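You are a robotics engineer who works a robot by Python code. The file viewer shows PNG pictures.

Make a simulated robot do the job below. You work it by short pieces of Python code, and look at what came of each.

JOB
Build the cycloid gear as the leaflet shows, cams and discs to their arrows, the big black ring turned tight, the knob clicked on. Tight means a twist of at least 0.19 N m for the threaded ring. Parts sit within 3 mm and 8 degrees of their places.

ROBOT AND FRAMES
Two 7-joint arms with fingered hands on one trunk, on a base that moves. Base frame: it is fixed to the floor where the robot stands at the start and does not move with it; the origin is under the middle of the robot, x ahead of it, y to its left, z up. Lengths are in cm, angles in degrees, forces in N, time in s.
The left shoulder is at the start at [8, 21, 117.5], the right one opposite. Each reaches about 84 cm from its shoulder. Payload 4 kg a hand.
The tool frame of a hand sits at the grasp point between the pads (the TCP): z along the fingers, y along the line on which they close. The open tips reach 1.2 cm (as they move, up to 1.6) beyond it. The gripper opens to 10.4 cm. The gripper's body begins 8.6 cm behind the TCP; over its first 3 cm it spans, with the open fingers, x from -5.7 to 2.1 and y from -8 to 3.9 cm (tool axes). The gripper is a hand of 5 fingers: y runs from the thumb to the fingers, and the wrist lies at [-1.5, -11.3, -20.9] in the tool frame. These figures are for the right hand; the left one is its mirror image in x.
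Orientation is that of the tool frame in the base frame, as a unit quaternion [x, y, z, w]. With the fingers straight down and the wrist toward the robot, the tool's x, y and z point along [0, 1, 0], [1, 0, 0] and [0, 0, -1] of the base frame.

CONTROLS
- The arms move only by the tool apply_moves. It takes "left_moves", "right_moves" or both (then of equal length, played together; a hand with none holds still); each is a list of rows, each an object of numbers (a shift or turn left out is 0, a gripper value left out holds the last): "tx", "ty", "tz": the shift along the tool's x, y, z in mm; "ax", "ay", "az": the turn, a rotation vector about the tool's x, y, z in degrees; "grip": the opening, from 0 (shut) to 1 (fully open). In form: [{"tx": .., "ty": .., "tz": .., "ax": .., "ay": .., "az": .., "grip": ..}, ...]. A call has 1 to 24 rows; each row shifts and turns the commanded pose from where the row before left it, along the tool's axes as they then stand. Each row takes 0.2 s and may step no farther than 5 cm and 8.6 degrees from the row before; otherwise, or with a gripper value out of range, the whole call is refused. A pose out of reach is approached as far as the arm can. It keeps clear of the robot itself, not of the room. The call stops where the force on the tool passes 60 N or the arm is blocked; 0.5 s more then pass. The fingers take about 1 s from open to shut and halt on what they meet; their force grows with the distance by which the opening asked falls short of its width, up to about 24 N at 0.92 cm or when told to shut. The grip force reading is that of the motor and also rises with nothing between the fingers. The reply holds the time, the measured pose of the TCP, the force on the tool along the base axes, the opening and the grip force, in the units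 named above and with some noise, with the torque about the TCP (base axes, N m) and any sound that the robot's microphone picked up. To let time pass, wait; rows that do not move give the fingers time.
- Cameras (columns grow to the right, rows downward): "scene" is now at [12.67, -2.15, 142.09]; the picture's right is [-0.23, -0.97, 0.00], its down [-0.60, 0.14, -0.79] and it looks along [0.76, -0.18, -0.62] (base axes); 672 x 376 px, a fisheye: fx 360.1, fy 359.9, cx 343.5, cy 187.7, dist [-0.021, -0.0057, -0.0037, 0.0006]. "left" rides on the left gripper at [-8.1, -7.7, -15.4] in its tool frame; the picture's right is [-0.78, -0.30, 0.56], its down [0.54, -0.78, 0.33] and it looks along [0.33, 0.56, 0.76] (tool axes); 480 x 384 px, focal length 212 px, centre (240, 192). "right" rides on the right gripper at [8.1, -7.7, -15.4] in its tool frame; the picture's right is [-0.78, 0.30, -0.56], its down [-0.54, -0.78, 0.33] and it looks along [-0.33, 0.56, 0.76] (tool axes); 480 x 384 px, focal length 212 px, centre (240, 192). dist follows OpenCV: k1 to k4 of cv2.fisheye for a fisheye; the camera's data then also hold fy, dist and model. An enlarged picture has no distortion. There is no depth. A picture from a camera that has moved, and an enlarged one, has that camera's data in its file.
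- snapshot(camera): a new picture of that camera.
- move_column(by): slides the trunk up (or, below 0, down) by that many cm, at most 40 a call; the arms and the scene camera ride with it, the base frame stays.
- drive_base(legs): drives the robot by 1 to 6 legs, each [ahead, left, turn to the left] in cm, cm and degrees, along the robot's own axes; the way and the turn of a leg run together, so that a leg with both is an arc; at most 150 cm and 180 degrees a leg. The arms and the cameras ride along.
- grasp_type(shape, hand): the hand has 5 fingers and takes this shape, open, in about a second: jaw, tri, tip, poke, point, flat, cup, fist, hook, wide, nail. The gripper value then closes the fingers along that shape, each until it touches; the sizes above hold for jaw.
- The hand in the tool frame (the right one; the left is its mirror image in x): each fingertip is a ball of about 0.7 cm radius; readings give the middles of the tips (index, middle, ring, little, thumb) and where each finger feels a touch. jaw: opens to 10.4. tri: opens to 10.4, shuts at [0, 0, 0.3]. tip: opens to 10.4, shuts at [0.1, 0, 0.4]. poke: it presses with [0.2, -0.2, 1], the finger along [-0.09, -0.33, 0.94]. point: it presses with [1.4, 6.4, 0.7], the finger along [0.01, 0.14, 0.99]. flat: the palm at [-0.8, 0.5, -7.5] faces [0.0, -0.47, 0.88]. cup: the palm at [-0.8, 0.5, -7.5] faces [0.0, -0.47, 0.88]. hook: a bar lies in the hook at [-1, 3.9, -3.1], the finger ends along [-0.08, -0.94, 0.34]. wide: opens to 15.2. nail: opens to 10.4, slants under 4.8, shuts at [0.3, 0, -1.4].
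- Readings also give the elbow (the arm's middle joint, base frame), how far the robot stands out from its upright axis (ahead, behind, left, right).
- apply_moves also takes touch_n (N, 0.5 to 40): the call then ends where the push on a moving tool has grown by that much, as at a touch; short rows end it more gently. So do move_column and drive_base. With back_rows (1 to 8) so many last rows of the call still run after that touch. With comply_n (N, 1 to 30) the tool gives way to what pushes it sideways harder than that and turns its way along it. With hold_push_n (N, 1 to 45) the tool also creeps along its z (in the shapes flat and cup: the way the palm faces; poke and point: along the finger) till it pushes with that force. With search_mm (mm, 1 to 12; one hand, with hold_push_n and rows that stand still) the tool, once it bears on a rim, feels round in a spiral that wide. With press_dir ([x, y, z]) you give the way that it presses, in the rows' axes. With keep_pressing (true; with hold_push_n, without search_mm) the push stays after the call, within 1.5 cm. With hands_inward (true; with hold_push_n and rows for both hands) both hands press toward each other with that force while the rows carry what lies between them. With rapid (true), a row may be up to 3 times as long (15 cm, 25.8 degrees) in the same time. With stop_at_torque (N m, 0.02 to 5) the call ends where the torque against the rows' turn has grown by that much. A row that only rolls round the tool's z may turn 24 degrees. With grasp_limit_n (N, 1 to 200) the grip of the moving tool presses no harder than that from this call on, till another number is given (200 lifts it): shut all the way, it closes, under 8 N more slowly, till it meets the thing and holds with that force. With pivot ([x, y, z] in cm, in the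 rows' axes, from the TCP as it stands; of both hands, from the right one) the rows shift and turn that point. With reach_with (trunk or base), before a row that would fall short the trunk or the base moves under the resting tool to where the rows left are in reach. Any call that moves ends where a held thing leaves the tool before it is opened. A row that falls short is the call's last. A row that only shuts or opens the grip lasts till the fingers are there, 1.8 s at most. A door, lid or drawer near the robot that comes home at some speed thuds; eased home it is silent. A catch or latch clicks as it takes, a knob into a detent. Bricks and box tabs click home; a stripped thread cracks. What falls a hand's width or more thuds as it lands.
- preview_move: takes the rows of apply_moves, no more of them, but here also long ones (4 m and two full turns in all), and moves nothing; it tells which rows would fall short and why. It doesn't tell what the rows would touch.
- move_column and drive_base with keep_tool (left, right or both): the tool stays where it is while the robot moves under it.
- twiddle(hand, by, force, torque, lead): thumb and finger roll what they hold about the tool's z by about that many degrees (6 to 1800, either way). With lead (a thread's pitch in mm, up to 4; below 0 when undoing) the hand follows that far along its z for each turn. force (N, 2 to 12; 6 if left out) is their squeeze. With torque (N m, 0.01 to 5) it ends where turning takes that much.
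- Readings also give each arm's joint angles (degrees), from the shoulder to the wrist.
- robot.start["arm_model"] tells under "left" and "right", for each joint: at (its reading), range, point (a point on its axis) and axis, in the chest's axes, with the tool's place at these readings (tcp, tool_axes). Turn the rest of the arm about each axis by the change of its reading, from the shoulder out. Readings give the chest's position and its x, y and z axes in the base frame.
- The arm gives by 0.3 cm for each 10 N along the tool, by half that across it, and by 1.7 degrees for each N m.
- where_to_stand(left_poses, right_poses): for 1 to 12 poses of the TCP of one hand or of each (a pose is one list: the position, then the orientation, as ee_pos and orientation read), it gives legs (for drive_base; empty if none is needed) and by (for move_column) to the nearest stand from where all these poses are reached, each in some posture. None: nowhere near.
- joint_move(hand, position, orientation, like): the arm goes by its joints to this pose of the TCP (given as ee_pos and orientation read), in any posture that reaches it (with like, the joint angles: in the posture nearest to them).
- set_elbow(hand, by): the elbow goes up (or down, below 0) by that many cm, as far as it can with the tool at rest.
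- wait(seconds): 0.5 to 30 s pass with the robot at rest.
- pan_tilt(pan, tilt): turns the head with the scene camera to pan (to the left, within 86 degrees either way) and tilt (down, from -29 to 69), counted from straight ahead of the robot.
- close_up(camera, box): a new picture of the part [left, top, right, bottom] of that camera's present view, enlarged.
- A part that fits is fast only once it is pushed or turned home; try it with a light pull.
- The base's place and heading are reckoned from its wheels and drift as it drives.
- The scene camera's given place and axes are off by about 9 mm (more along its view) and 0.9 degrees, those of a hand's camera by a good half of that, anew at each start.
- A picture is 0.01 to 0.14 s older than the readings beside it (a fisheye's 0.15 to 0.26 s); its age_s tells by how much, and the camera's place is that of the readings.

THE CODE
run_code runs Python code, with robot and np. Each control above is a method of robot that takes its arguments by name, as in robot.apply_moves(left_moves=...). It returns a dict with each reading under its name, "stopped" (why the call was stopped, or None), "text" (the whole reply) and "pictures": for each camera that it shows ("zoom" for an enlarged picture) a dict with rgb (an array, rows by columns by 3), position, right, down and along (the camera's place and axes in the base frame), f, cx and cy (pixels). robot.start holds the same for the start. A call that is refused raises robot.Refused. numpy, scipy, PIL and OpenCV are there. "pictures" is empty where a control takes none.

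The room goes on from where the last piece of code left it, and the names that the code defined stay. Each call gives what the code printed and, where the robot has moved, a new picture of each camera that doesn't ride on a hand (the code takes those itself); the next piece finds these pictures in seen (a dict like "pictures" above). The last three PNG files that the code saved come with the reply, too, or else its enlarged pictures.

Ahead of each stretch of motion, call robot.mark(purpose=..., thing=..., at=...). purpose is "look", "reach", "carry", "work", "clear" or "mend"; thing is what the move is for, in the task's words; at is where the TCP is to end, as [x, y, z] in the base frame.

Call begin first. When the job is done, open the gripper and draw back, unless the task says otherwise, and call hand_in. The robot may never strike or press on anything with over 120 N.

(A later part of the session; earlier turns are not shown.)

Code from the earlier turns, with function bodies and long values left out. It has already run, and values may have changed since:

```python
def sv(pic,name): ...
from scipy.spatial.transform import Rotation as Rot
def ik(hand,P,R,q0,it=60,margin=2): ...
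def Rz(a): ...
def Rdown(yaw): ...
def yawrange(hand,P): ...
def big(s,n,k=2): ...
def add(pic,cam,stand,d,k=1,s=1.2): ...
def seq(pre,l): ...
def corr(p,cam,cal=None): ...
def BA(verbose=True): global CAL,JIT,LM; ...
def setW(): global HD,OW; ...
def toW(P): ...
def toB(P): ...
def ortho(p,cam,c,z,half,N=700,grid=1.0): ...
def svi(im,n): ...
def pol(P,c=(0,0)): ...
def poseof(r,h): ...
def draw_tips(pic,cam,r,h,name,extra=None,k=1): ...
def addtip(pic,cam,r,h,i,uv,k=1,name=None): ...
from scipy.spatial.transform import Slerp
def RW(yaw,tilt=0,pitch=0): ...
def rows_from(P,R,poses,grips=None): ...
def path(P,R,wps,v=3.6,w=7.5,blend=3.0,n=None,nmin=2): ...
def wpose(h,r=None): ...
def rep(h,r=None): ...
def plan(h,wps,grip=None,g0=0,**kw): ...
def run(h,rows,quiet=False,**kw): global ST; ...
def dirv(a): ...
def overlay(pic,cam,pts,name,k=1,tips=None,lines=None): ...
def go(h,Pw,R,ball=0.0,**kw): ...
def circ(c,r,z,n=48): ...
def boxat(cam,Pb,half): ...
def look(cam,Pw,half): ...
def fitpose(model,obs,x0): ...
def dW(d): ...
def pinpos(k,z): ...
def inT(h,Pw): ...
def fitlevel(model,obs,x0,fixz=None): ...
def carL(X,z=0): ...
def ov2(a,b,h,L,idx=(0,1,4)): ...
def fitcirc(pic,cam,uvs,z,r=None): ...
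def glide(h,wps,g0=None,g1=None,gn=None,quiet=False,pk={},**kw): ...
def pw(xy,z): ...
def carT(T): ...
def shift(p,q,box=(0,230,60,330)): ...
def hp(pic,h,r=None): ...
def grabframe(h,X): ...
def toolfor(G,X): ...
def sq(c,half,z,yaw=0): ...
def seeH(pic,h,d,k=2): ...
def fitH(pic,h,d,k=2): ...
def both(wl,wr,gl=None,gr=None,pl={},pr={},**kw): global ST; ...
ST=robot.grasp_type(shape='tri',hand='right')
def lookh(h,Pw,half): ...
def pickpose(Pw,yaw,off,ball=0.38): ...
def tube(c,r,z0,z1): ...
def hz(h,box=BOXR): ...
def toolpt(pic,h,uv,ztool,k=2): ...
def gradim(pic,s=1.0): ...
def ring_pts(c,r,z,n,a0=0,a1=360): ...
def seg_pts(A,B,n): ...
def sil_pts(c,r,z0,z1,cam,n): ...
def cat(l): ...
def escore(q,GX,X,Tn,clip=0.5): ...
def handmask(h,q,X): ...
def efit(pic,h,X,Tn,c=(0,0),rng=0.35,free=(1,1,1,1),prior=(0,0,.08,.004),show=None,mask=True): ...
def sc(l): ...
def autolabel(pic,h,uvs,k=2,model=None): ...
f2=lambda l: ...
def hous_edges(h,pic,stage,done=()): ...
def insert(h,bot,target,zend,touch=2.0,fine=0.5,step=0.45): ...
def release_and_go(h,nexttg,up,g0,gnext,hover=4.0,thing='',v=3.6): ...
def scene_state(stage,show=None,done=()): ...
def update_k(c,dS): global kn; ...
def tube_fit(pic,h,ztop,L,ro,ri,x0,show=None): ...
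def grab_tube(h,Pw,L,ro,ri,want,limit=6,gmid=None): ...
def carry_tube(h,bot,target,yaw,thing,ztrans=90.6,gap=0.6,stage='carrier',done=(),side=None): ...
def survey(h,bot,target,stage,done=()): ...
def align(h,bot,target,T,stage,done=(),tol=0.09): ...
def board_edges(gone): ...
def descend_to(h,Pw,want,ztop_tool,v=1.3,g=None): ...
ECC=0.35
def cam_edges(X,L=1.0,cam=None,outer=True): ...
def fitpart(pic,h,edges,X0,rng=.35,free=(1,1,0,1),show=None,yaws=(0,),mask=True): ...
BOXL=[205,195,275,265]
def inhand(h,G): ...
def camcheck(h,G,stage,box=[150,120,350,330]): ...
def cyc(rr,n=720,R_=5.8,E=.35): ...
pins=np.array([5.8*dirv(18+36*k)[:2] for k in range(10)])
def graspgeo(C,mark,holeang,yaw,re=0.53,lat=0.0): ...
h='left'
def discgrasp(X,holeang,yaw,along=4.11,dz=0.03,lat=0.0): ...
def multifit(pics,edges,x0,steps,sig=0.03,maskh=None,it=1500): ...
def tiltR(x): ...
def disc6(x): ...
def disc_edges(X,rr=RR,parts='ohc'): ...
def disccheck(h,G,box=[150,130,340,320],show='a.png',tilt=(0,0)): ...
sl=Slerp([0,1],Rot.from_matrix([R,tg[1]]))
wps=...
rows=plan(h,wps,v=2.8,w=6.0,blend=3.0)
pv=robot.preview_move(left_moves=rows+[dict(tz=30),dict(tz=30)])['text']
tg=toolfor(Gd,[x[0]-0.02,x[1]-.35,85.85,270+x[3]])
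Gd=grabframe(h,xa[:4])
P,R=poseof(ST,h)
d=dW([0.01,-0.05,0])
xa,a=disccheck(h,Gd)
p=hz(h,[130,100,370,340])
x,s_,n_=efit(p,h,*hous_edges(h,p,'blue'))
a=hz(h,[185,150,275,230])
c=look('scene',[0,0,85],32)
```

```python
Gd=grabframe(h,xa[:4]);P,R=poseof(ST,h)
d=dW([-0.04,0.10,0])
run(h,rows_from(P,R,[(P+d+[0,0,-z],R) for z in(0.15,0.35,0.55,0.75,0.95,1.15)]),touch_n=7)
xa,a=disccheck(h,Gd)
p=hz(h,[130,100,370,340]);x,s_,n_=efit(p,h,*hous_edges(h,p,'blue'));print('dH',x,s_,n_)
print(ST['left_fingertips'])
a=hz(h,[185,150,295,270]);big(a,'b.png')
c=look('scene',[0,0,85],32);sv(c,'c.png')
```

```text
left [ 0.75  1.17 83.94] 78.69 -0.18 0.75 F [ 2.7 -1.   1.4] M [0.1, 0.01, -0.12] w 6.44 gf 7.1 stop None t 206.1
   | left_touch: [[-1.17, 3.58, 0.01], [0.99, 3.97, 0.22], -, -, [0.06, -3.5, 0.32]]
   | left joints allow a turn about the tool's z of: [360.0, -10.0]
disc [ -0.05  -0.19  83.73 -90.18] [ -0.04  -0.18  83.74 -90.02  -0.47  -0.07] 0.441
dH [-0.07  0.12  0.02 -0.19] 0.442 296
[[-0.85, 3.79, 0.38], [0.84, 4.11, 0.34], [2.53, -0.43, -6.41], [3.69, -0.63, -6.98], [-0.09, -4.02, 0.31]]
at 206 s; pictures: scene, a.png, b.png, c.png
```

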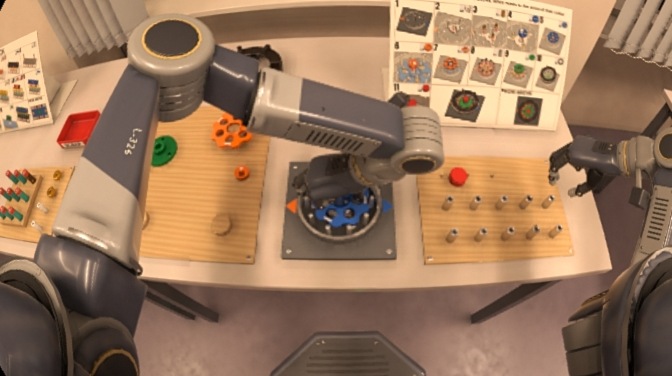

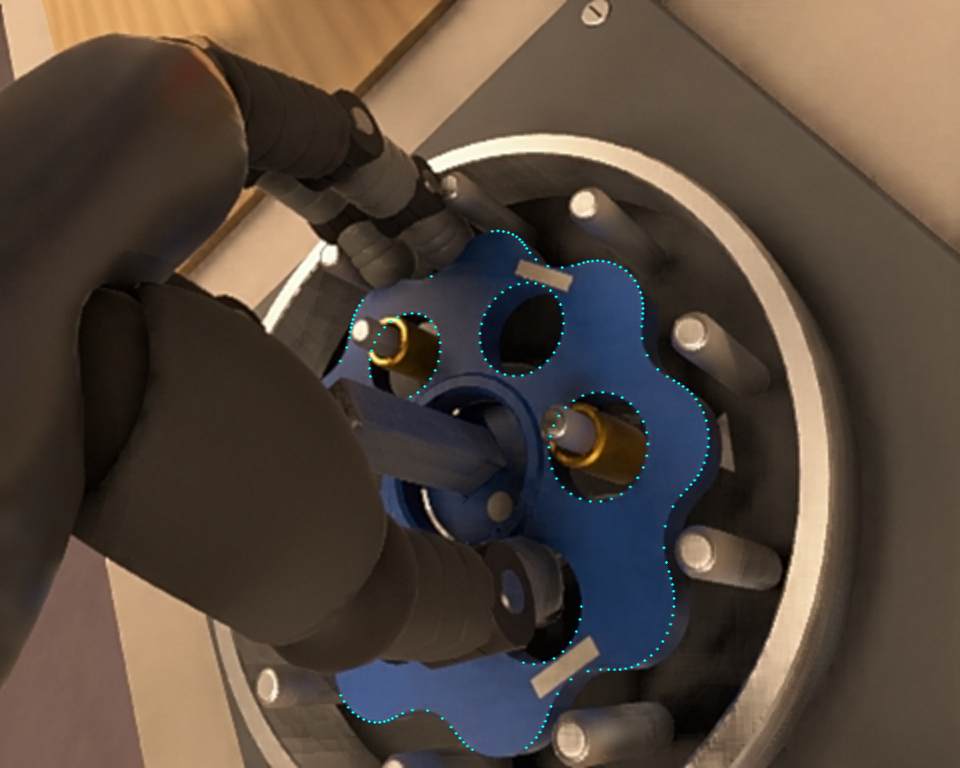

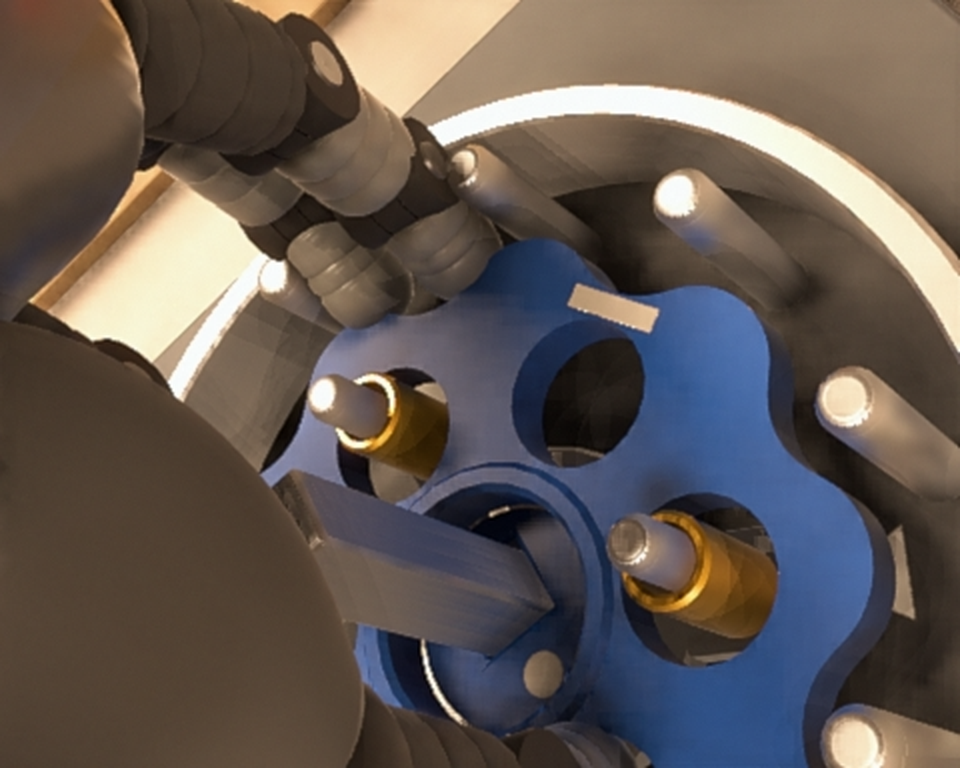

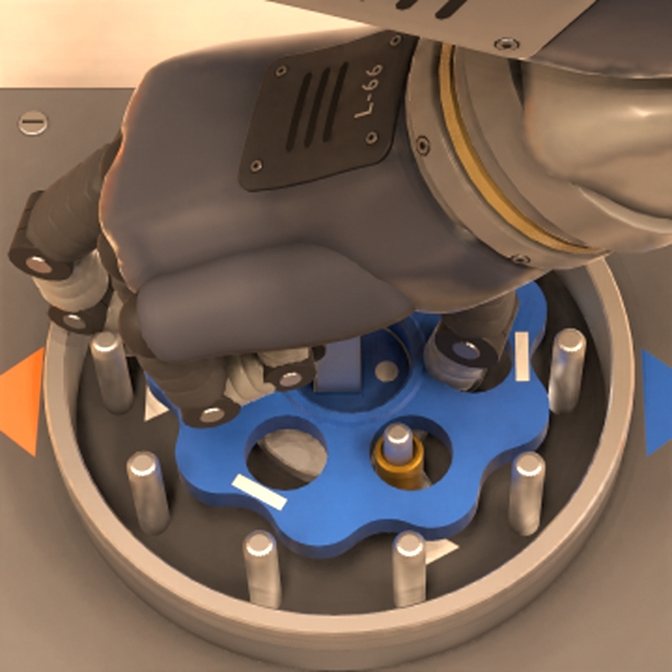

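```python
P,R=poseof(ST,h)
d=dW([-0.03,-0.05,0])
run(h,rows_from(P,R,[(P+d+[0,0,-z],R) for z in(0.15,0.3,0.45)]),touch_n=6)
P,R=poseof(ST,h)
robot.mark(purpose='clear',thing='blue disc',at=list(P+[0,0,7]))
run(h,[dict(grip=0.65),dict(ty=-0.6,grip=0.685),dict()])
print(ST['left_fingertips'])
a=hz(h,[150,130,340,320]);xa,sa=multifit([(a,h)],disc6,[0,-.3,83.1,270,0,0,.89,1.025],[.04,.04,.1,.4,.6,.6,0,0]);print(xa,sa)
efit(a,h,*disc6(xa),rng=0,free=(0,0,0,0),show='a.png')
c=look('scene',[0,0,85],32);sv(c,'c.png')
```

```text
left [ 0.71  0.92 83.59] 78.55 -0.26 0.89 F [ 2.9 -0.7  2.9] M [0.15, -0.08, -0.16] w 6.54 gf 8.0 stop None t 207.2
   | left_touch: [[-1.49, 4.31, -1.03], [1.11, 4.27, 0.07], -, -, [0.1, -3.39, 0.3]]
   | left joints allow a turn about the tool's z of: [360.0, -10.0]
left [ 0.67  0.93 83.56] 78.8 -0.39 0.33 F [ 2.  -2.4  0.3] M [0.05, -0.09, -0.12] w 7.16 gf 0.1 stop None t 208.9
   | left_touch: [[-1.59, 4.4, -1.07], [1.22, 4.72, 0.14], -, -, -]
   | left joints allow a turn about the tool's z of: [360.0, -10.0]
[[-0.81, 4.06, 0.45], [0.74, 4.38, 0.46], [2.53, -0.43, -6.41], [3.69, -0.63, -6.98], [0.03, -4.24, 0.31]]
[ -0.09  -0.35  83.07 269.94  -0.41   0.02   0.89   1.02] 0.418
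at 209 s; pictures: scene, a.png, c.png
```

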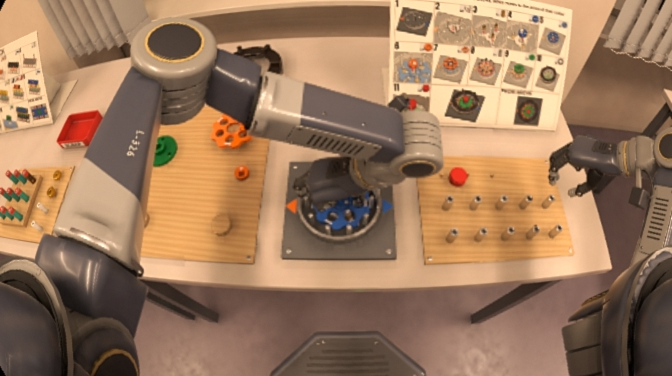

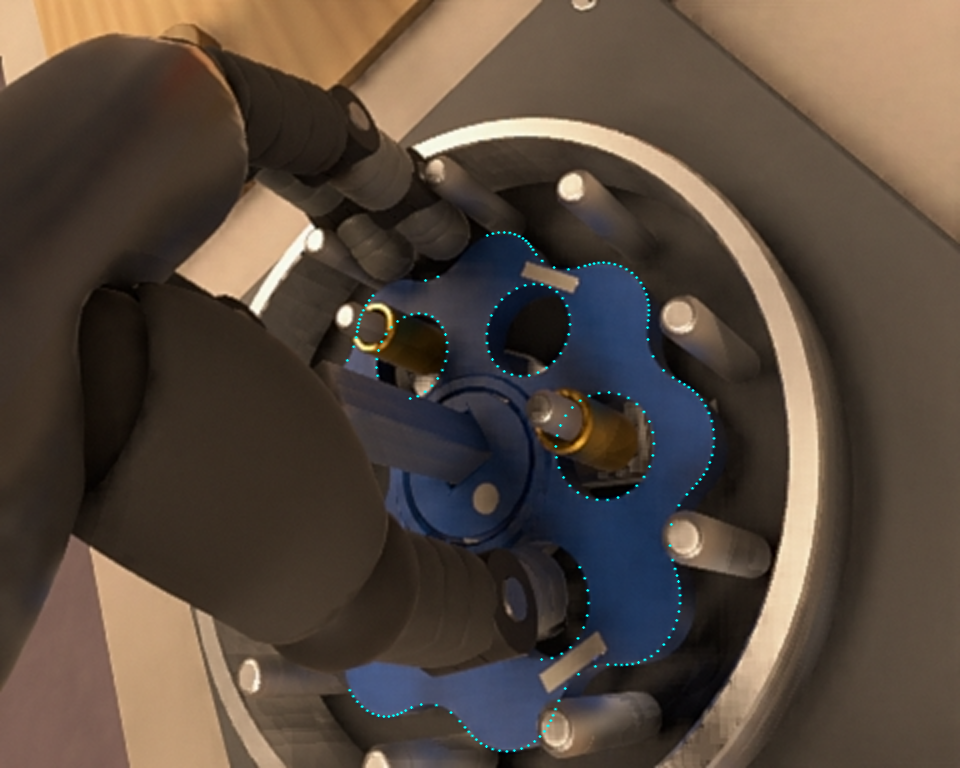

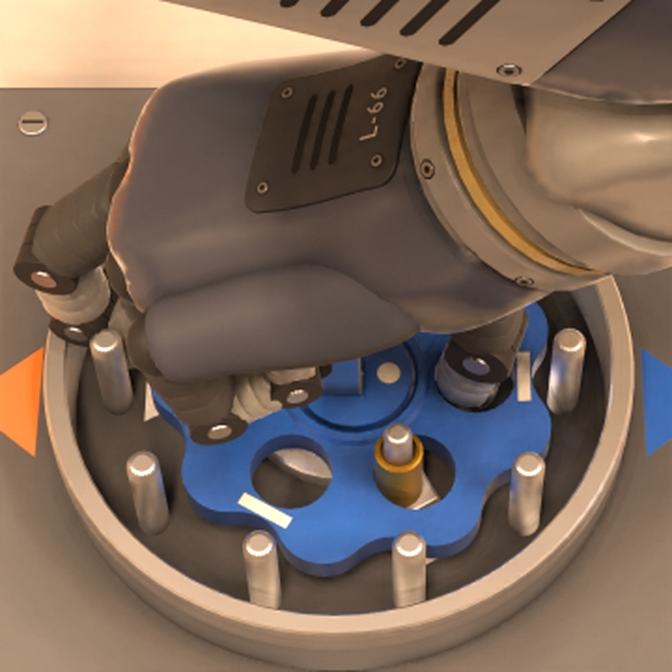

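```python
Xo=np.array([7.35-.35*np.cos(np.radians(12)),19.5-.35*np.sin(np.radians(12)),81.66,12.])
c=look('scene',[7.3,19.5,81.6],9);Xo,s_,n_=fitpart(c,'scene',cam_edges,Xo,yaws=(-5,0,5),show='c.png');print(Xo,s_)
def camgrasp(X,yaw,dz=0.22):
    cc=np.r_[X[:2],X[2]+dz]+ECC*dirv(X[3]);return (toB(cc+0.08*dirv(yaw)),RW(yaw))
yaw=Xo[3]-90+8;tg=camgrasp(Xo,yaw,dz=2.0)
P,R=poseof(ST,h)
robot.mark(purpose='reach',thing='orange cam',at=list(tg[0]-[0,0,1.78]))
wps=[(P+[0,0,7.5],R),(tg[0]+[0,0,5.5],tg[1]),tg]
ps=path(P,R,wps,v=3.2,w=8,blend=1.6);print(len(ps),np.array([toW(p[0]) for p in ps[:8]]))
run(h,[dict(tz=-6),dict(tz=-10)],quiet=True) if False else None
rows=rows_from(P,R,ps);print(robot.preview_move(left_moves=rows[:24])['text'])
```

```text
[ 7.06 19.47 81.66 12.25] 0.402
25 [[ 0.67  0.93 84.81]
 [ 0.67  0.93 87.31]
 [ 0.68  0.97 89.9 ]
 [ 0.89  1.55 90.79]
 [ 1.3   2.68 90.88]
 [ 1.66  3.66 90.78]
 [ 2.02  4.63 90.68]
 [ 2.37  5.61 90.58]]
left hand would fall short: row 16 (row 16: the arm would meet the robot's body; short by 0.4 cm and 3.0 degrees; another posture of the arm reaches the last pose; with reach_with the robot looks for a place from which the rows are in reach)
left fingertips at the last pose, as now bent (base frame): [[94.4, 8.2, 84.2], [96.0, 8.0, 84.2], [97.3, 12.9, 91.1], [98.5, 13.2, 91.6], [94.5, 16.5, 84.3]]
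at 209 s; pictures: scene, c.png
```

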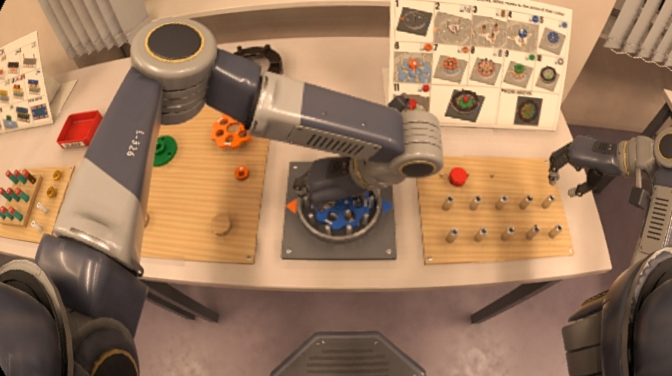

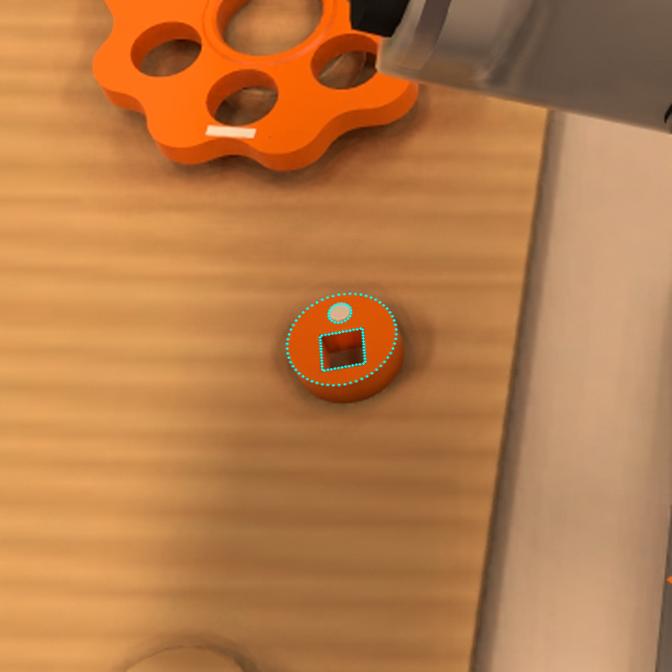

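```python
print(ST['left_elbow'],ST['chest position'],ST['trunk travel left (down, up)'],toW(np.r_[ST['chest position']]))
print(robot.start['arm_model']['left']['range'],ST['left_joint angles'])
def prev(h,wps,v=4.9,w=8.5,blend=1.6,extra=[]):
    P,R=poseof(ST,h);ps=[]
    Pp,Rp=P,R
    for P2,R2 in wps:
        ang=np.degrees(Rot.from_matrix(Rp.T@R2).magnitude());n=int(max(1,np.ceil(max(np.linalg.norm(P2-Pp)/12,ang/25))));sl=Slerp([0,1],Rot.from_matrix([Rp,R2]))
        ps+=[(Pp+(P2-Pp)*k/n,sl(k/n).as_matrix()) for k in range(1,n+1)];Pp,Rp=P2,R2
    t=robot.preview_move(**{h+'_moves':rows_from(P,R,ps)+extra})['text'].split('\n')[0];return len(ps),t
up=(P+[0,0,7.5],R)
for via in ([3,10,91],[8,10,91],[12,12,91],[14,16,91],[8,19,91]):
    print(via,prev(h,[up,(toB(via),RW(5)),(tg[0]+[0,0,5.5],tg[1]),tg]))
print(prev(h,[up,(toB([0,0,91]),RW(8)),(toB([0,0,84]),RW(8))]))
print(prev(h,[up,(toB([0,0,91]),RW(-30)),(toB([0,0,84]),RW(-30))]))
```

```text
[84.65, 12.46, 117.0] [43.75, 3.8, 118.02] [-55.4, 28.6] [-39.78  -1.98 118.02]
[[-107.0, 107.0], [-66.0, 124.0], [-147.0, 147.0], [2.0, 147.0], [-164.0, 164.0], [-115.0, 115.0], [-172.0, 172.0]] [-9.0, 87.2, -115.2, 79.4, 82.9, -101.1, 167.4]
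[3, 10, 91] (8, 'every row is in reach')
[8, 10, 91] (8, 'every row is in reach')
[12, 12, 91] (8, 'every row is in reach')
[14, 16, 91] (8, 'every row is in reach')
[8, 19, 91] (8, 'every row is in reach')
(5, 'every row is in reach')
(7, 'every row is in reach')
at 209 s; pictures: scene
```

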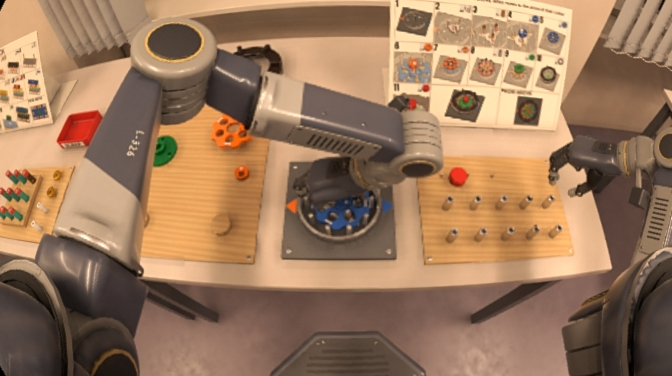

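```python
for via,yv in (([6,9,91],5),([9,10,91],5),([11,13,91],5),([8,17,91],5)):
    wps=[(P+[0,0,7.5],R),(toB(via),RW(yv)),(tg[0]+[0,0,5.5],RW(yaw+6)),tg]
    ps=path(P,R,wps,v=3.2,w=8.4,blend=1.6);rows=rows_from(P,R,ps);print(via,len(rows),robot.preview_move(left_moves=rows[:24])['text'].split('\n')[0])
```

```text
[6, 9, 91] 24 left hand would fall short: row 17 (row 17: the arm would meet the robot's body; short by 0.6 cm and 4.0 degrees; another posture of the arm reaches the last pose; with reach_with the robot looks for a place from which the rows are in reach)
[9, 10, 91] 24 left hand would fall short: row 17 (row 17: the arm would meet the robot's body; short by 1.1 cm and 8.0 degrees; another posture of the arm reaches the last pose; with reach_with the robot looks for a place from which the rows are in reach)
[11, 13, 91] 24 every row is in reach
[8, 17, 91] 24 every row is in reach
at 209 s; pictures: scene
```

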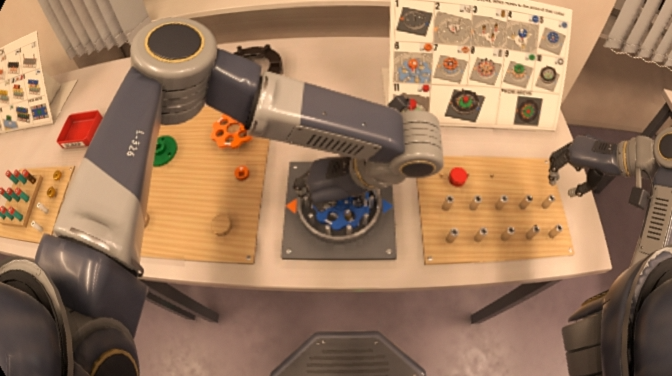

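```python
wps=[(P+[0,0,7.5],R),(toB([8,17,91]),RW(5)),(tg[0]+[0,0,5.5],RW(yaw+6)),tg]
ps=path(P,R,wps,v=3.2,w=8.4,blend=1.6);print(np.array([toW(p[0]) for p in ps[:6]]))
glide(h,wps,0.685,0.34,gn=(7,-5),pk=dict(v=3.2,w=8.4,blend=1.6))
print(ST['left_fingertips'],ST['left_joint angles'])
a=hz(h,[205,175,305,255]);X,s_,n_=fitpart(a,h,cam_edges,Xo,show='a.png',mask=False);print(X,s_,n_)
c,dS=scene_state('blue');xs,ss=multifit([(c,'scene')],disc6,[0,-.35,83.0,270,0,0,.89,1.025],[.04,.04,0,.4,.6,.6,0,0]);print(dS,xs,ss);sv(c,'c.png')
```

```text
[[ 0.67  0.93 84.77]
 [ 0.67  0.93 87.2 ]
 [ 0.69  0.98 90.  ]
 [ 1.22  2.16 91.04]
 [ 2.03  3.92 91.05]
 [ 2.82  5.66 91.04]]
left [ 7.24 19.58 83.63] -69.8 -0.22 -0.12 F [ 0.5  0.3 -1.1] M [-0.03, 0.0, -0.01] w 3.47 gf 0.1 stop None t 214.6
   | left joints allow a turn about the tool's z of: [130.0, -20.0]
[[-0.81, 2.38, 0.34], [0.92, 2.59, 0.39], [2.5, -0.69, -5.52], [3.58, -0.78, -6.17], [-0.01, -2.54, 0.36]] [59.2, 79.4, -106.2, 86.0, 112.3, -48.7, -57.6]
[ 7.16 19.65 81.66 11.96] 0.367 128
[ 0.02 -0.03  0.   -0.07] [ -0.05  -0.4   83.   270.02   0.12  -0.09   0.89   1.02] 0.427
at 215 s; pictures: scene, a.png, c.png
```

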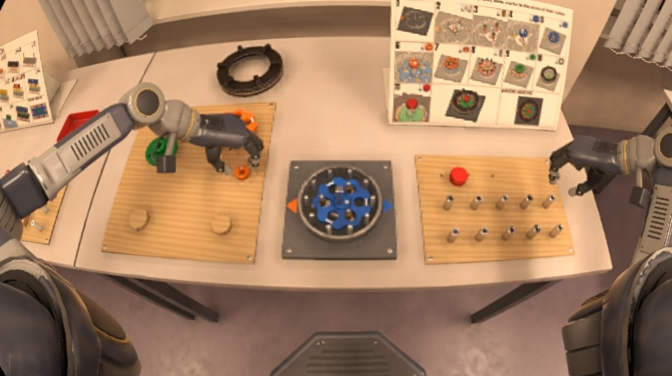

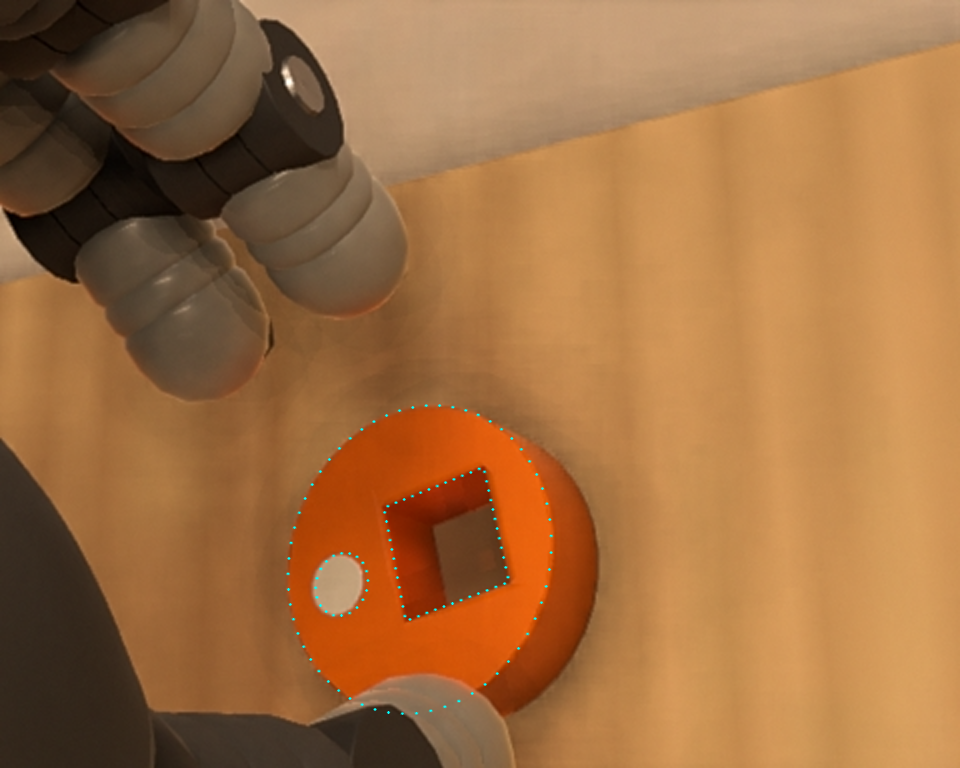

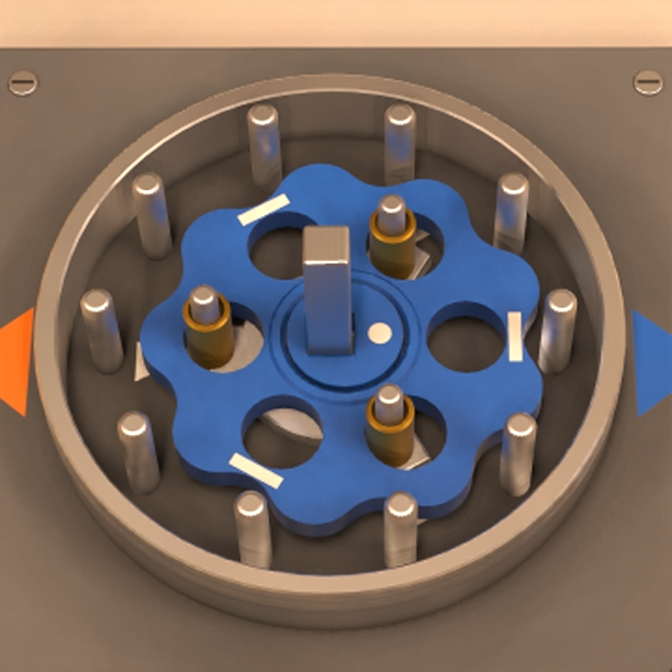

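```python
Xo=X.copy();tg=camgrasp(Xo,Xo[3]-82,dz=0.25)
glide(h,[tg],pk=dict(v=0.7),touch_n=2.0)
a=hz(h,BOXL);X,s_,n_=fitpart(a,h,cam_edges,Xo,mask=False,rng=.2);print(X,s_,inT(h,X[:3]+ECC*dirv(X[3])))
cc=inT(h,X[:3]+ECC*dirv(X[3]))
if abs(cc[0])<0.17 and abs(cc[1])<0.25:
    run(h,[dict(grip=0.15)],grasp_limit_n=6.5);print(ST['left_fingertips'])
    a=hz(h,BOXL);X,s_,n_=fitpart(a,h,cam_edges,X,mask=False,rng=.3,show='a.png');print(X,s_,inT(h,X[:3]+ECC*dirv(X[3])))
b=look('scene',X[:3],16);sv(b,'b.png')
```

```text
left [ 7.66 19.5  81.91] -70.26 0.0 0.0 F [-0.5  0.6  1.1] M [0.02, 0.03, -0.02] w 3.48 gf 0.0 stop None t 215.9
   | left_touch: [-, -, -, -, [-0.4, -2.92, 1.13]]
   | left joints allow a turn about the tool's z of: [130.0, -20.0]
[ 7.23 19.51 81.66 11.86] 0.353 [-0.05 -0.1   0.25]
left [ 7.67 19.54 81.91] -70.26 0.12 -0.11 F [ 0.1 -0.1 -0.4] M [0.0, 0.01, 0.0] w 2.52 gf 6.1 stop None t 216.8
   | left_mean force: [0.09, 0.15, 0.66]
   | left_touch: [[-0.79, 1.38, 0.39], [0.57, 1.24, 0.35], -, -, [-0.13, -1.41, 0.27]]
   | right_mean force: [0.01, -0.17, 0.16]
   | left joints allow a turn about the tool's z of: [130.0, -20.0]
[[-0.92, 1.96, 0.28], [0.81, 1.68, 0.27], [2.49, -0.69, -5.8], [3.57, -0.84, -6.36], [0.02, -2.02, 0.28]]
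[ 7.25 19.36 81.66 10.14] 0.327 [-0.11  0.09  0.25]
at 217 s; pictures: scene, a.png, b.png
```

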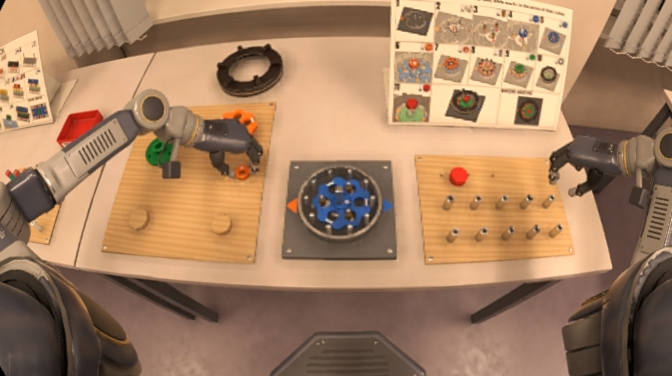

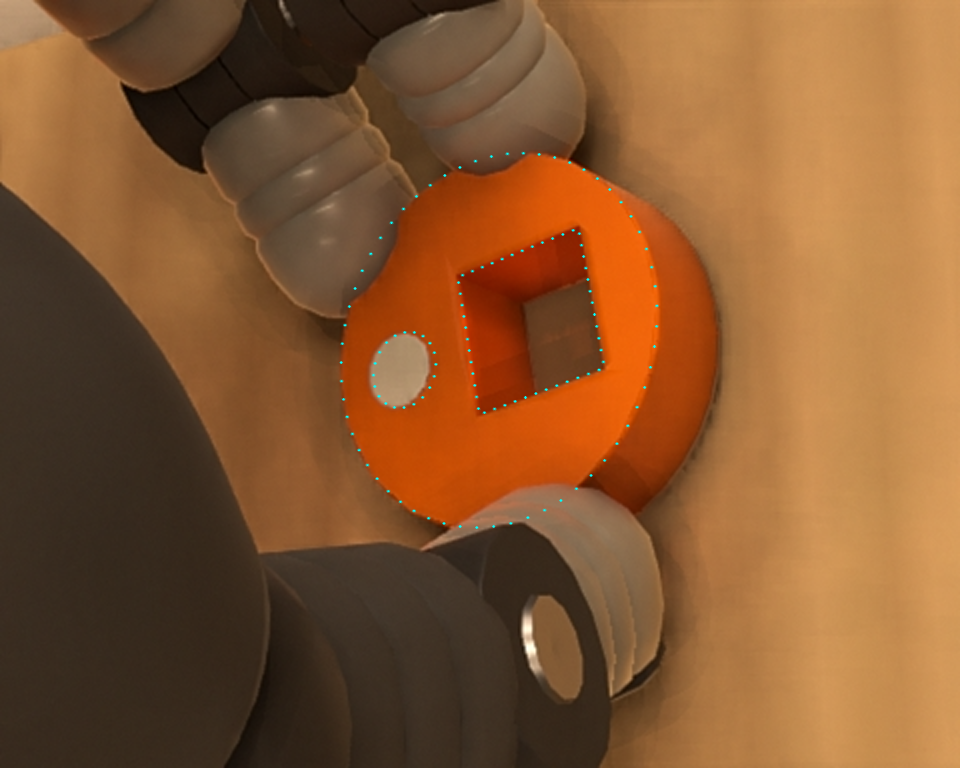

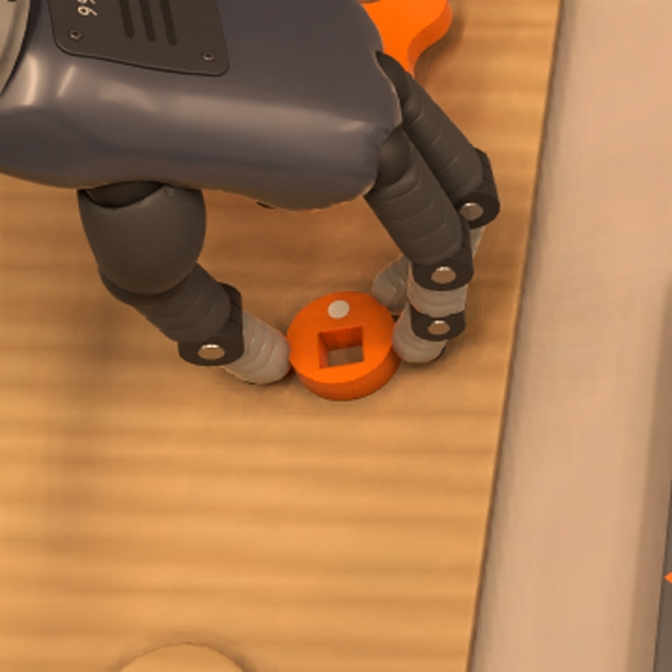

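```python
Go=grabframe(h,X);Pt,Rt=toolfor(Go,[0,0,84.1,90])
robot.mark(purpose='carry',thing='orange cam',at=list(Pt+[0,0,0.3]))
P,R=poseof(ST,h)
glide(h,[(P+[0,0,1.8],R)],pk=dict(v=1.0))
a=hz(h,BOXL);X0=inhand(h,Go)
X,s_,n_=fitpart(a,h,cam_edges,X0,mask=False,show='a.png',rng=.2);print(X0,X,s_,n_)
Go=grabframe(h,X)
tg=toolfor(Go,[0,0,87.66+1.0+0.6,90.]);P,R=poseof(ST,h);sl=Slerp([0,1],Rot.from_matrix([R,tg[1]]))
wps=[(np.r_[P[:2],88.3]+0.15*np.r_[tg[0][:2]-P[:2],0],sl(.2).as_matrix()),(np.r_[tg[0][:2],90.4]+0.2*np.r_[P[:2]-tg[0][:2],0],sl(.88).as_matrix()),tg]
rows=plan(h,wps,v=2.6,w=6.5,blend=3.0);pv=robot.preview_move(left_moves=rows+[dict(tz=25),dict(tz=25)])['text'];print(len(rows),pv)
if pv.startswith('every') and np.linalg.norm(X[:2]-X0[:2])<0.1 and s_>0.28:
    run(h,rows);X,x=camcheck(h,Go,'orange');print(ST['left_joint angles'])
```

```text
left [ 7.66 19.49 83.56] -70.26 0.11 0.0 F [-0.1 -0.1 -0.1] M [-0.04, 0.06, -0.02] w 2.33 gf 6.7 stop None t 218.0
   | left_touch: [[-0.73, 1.45, 0.38], [0.57, 1.18, 0.56], -, -, [0.0, -1.5, 0.39]]
   | left joints allow a turn about the tool's z of: [130.0, -20.0]
[ 7.24 19.31 83.31 10.14] [ 7.22 19.36 83.31  9.96] 0.324 128
15 every row is in reach
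left fingertips at the last pose, as now bent (base frame): [[84.7, -5.2, 84.2], [84.5, -3.3, 84.2], [82.6, -1.6, 91.1], [82.6, -0.4, 91.7], [80.9, -3.9, 84.3]]
left [ 0.05  0.62 89.71] 10.01 0.41 0.06 F [ 0.6  0.2 -0.7] M [-0.01, 0.0, 0.03] w 2.33 gf 6.7 stop None t 221.5
   | left_touch: [[-0.75, 1.42, 0.38], [0.58, 1.18, 0.4], -, -, [0.04, -1.49, 0.24]]
   | left joints allow a turn about the tool's z of: [70.0, -70.0]
cam [ 0.11  0.16 89.46 90.23] [ 0.09  0.16 89.46 89.58] 0.336 128
dH [-0.01  0.04  0.02 -0.08] 0.429 380
[13.9, 81.5, -100.9, 113.7, 43.0, -96.9, 109.6]
at 222 s; pictures: scene, a.png, b.png
```

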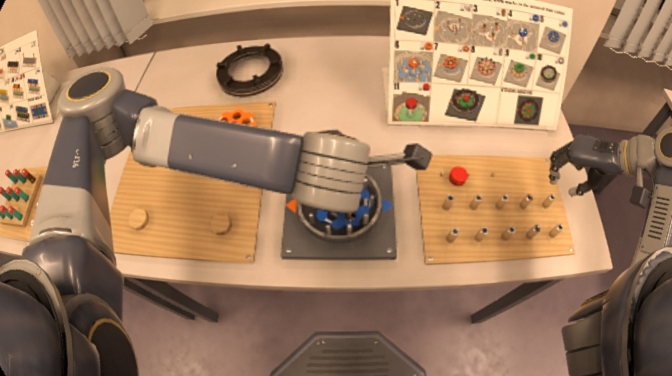

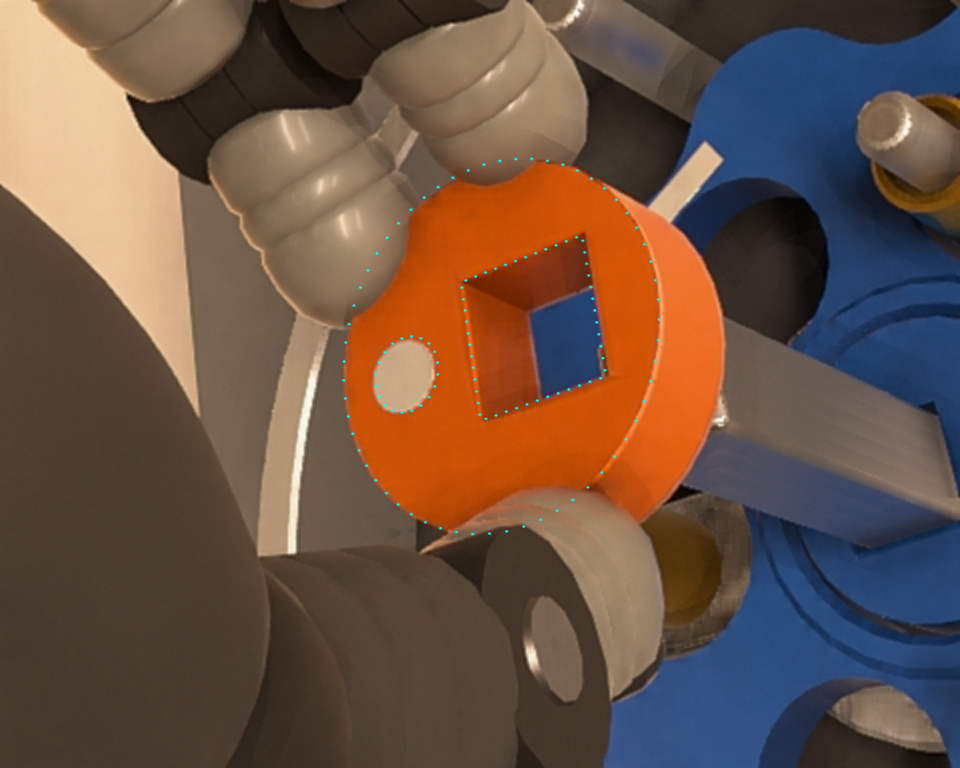

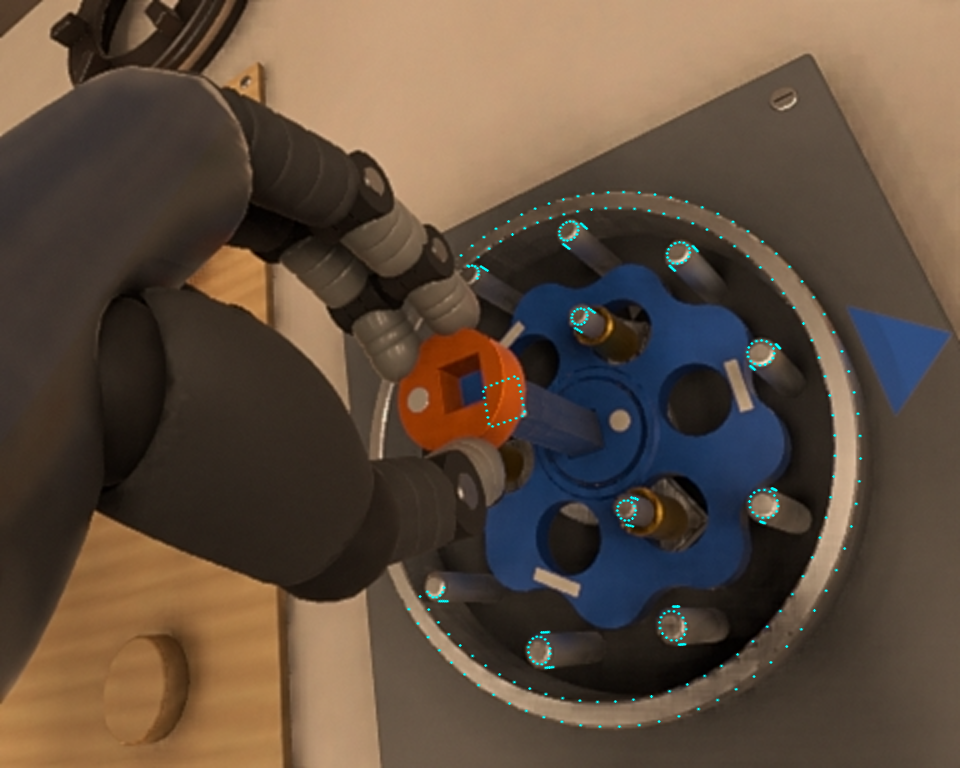

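```python
Go=grabframe(h,X);P,R=poseof(ST,h)
ps=[toolfor(Go,[x[0],x[1],z,90+x[3]]) for z in (89.2,88.95,88.75,88.55,88.35,88.1,87.7,87.2)]
run(h,rows_from(P,R,ps),touch_n=2.0)
X,x=camcheck(h,Go,'orange')
```

```text
left [ 0.03  0.43 88.74] 10.42 0.08 -0.08 F [0.2 0.5 0.1] M [0.02, 0.0, 0.02] w 2.46 gf 6.5 stop stopped in row 6 (left hand): the force on the tool changed by as much as was asked; the commanded pose now lies on the row's line, as far along as the tool got t 223.3
   | left_touch: [[-0.69, 1.45, 0.38], [0.52, 1.26, 0.46], -, -, [-0.15, -1.55, 0.25]]
   | left joints allow a turn about the tool's z of: [70.0, -70.0]
   | stopped in row 6 (left hand): the force on the tool changed by as much as was asked; the commanded pose now lies on the row's line, as far along as the tool got
cam [ 0.07 -0.03 88.49 89.99] [ 0.04 -0.03 88.49 90.68] 0.347 128
dH [0.06 0.04 0.01 0.08] 0.414 362
at 223 s; pictures: scene, a.png, b.png
```

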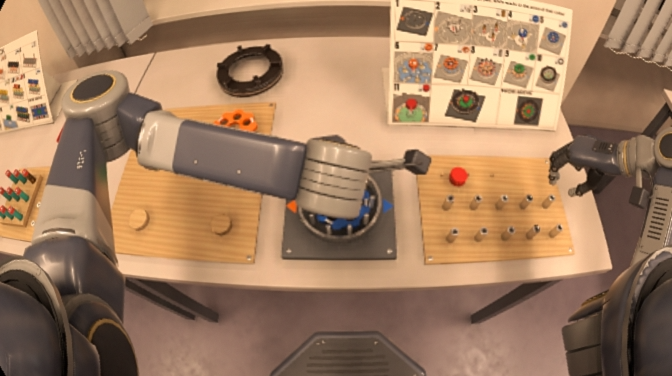

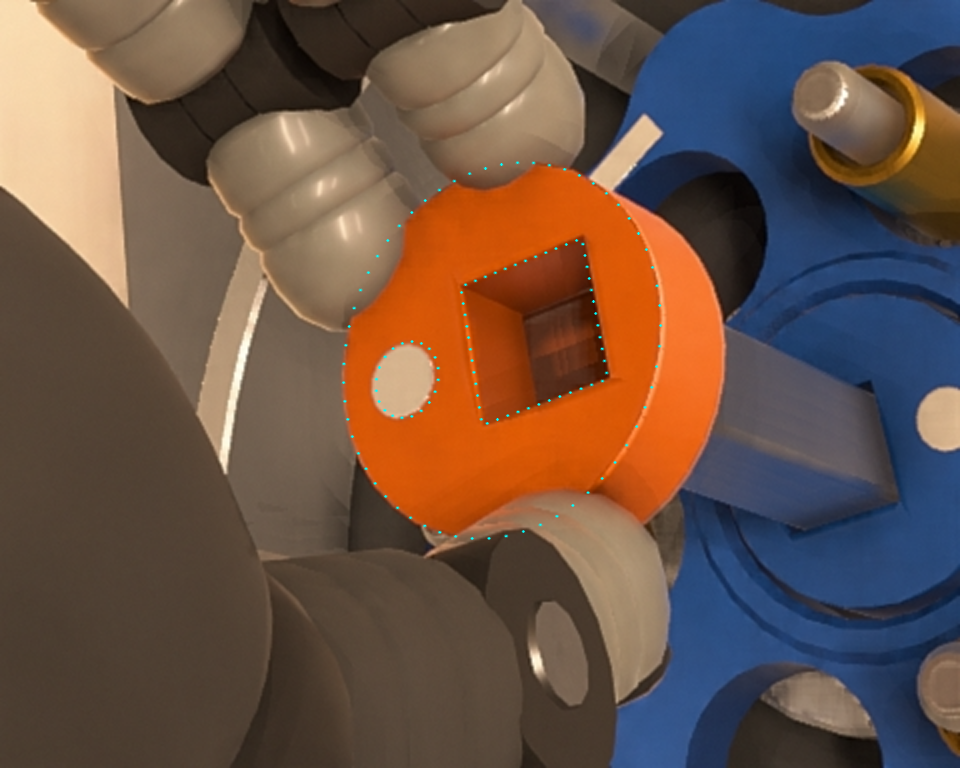

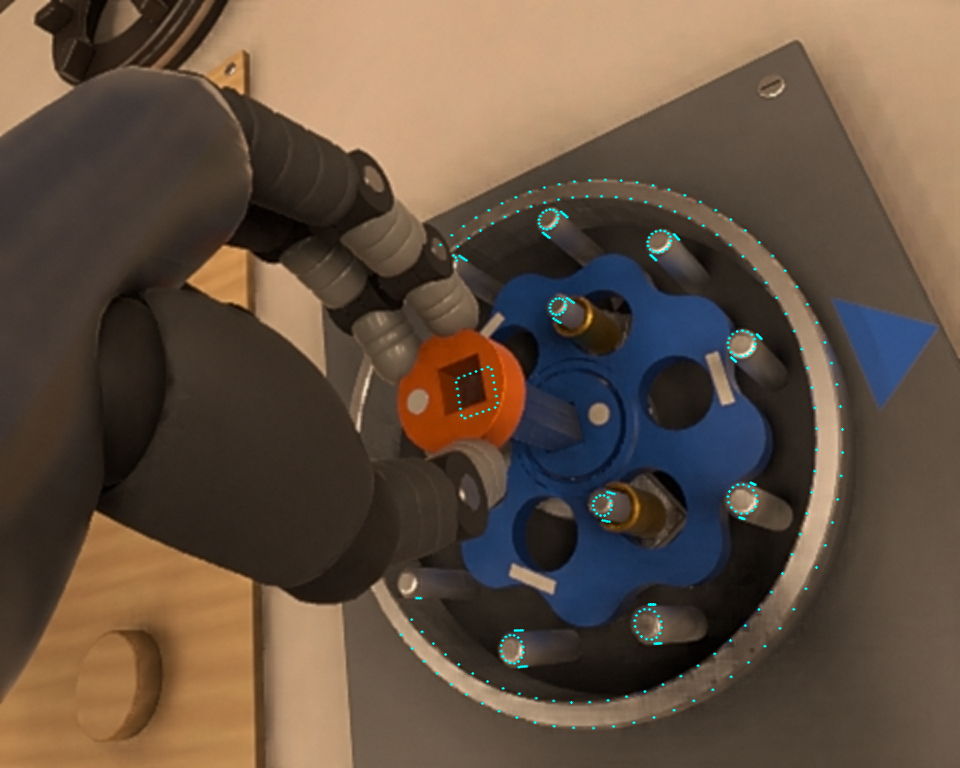

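```python
Go=grabframe(h,X);P,R=poseof(ST,h)
d=dW([0.01,0.07,0])
dz=[0.03,0.2,0.4,0.7,1.1,1.6,2.1,2.6,3.1,3.5,3.8,4.05]
run(h,rows_from(P,R,[(P+d+[0,0,-z],R) for z in dz]),touch_n=2.5)
X,x=camcheck(h,Go,'orange')
```

```text
left [-0.12  0.41 88.7 ] 10.42 0.08 -0.08 F [-0.4 -0.1  0.1] M [0.0, 0.0, -0.01] w 2.5 gf 6.9 stop stopped in row 4 (left hand): the force on the tool changed by as much as was asked; the commanded pose now lies on the row's line, as far along as the tool got t 224.5
   | left_touch: [[-0.72, 1.39, 0.4], [0.52, 1.12, 0.39], -, -, [-0.07, -1.51, 0.11]]
   | left joints allow a turn about the tool's z of: [70.0, -70.0]
   | stopped in row 4 (left hand): the force on the tool changed by as much as was asked; the commanded pose now lies on the row's line, as far along as the tool got
cam [-0.1  -0.05 88.45 90.68] [-0.06 -0.05 88.45 90.5 ] 0.346 128
dH [-0.03 -0.    0.06  0.09] 0.414 355
at 225 s; pictures: scene, a.png, b.png
```

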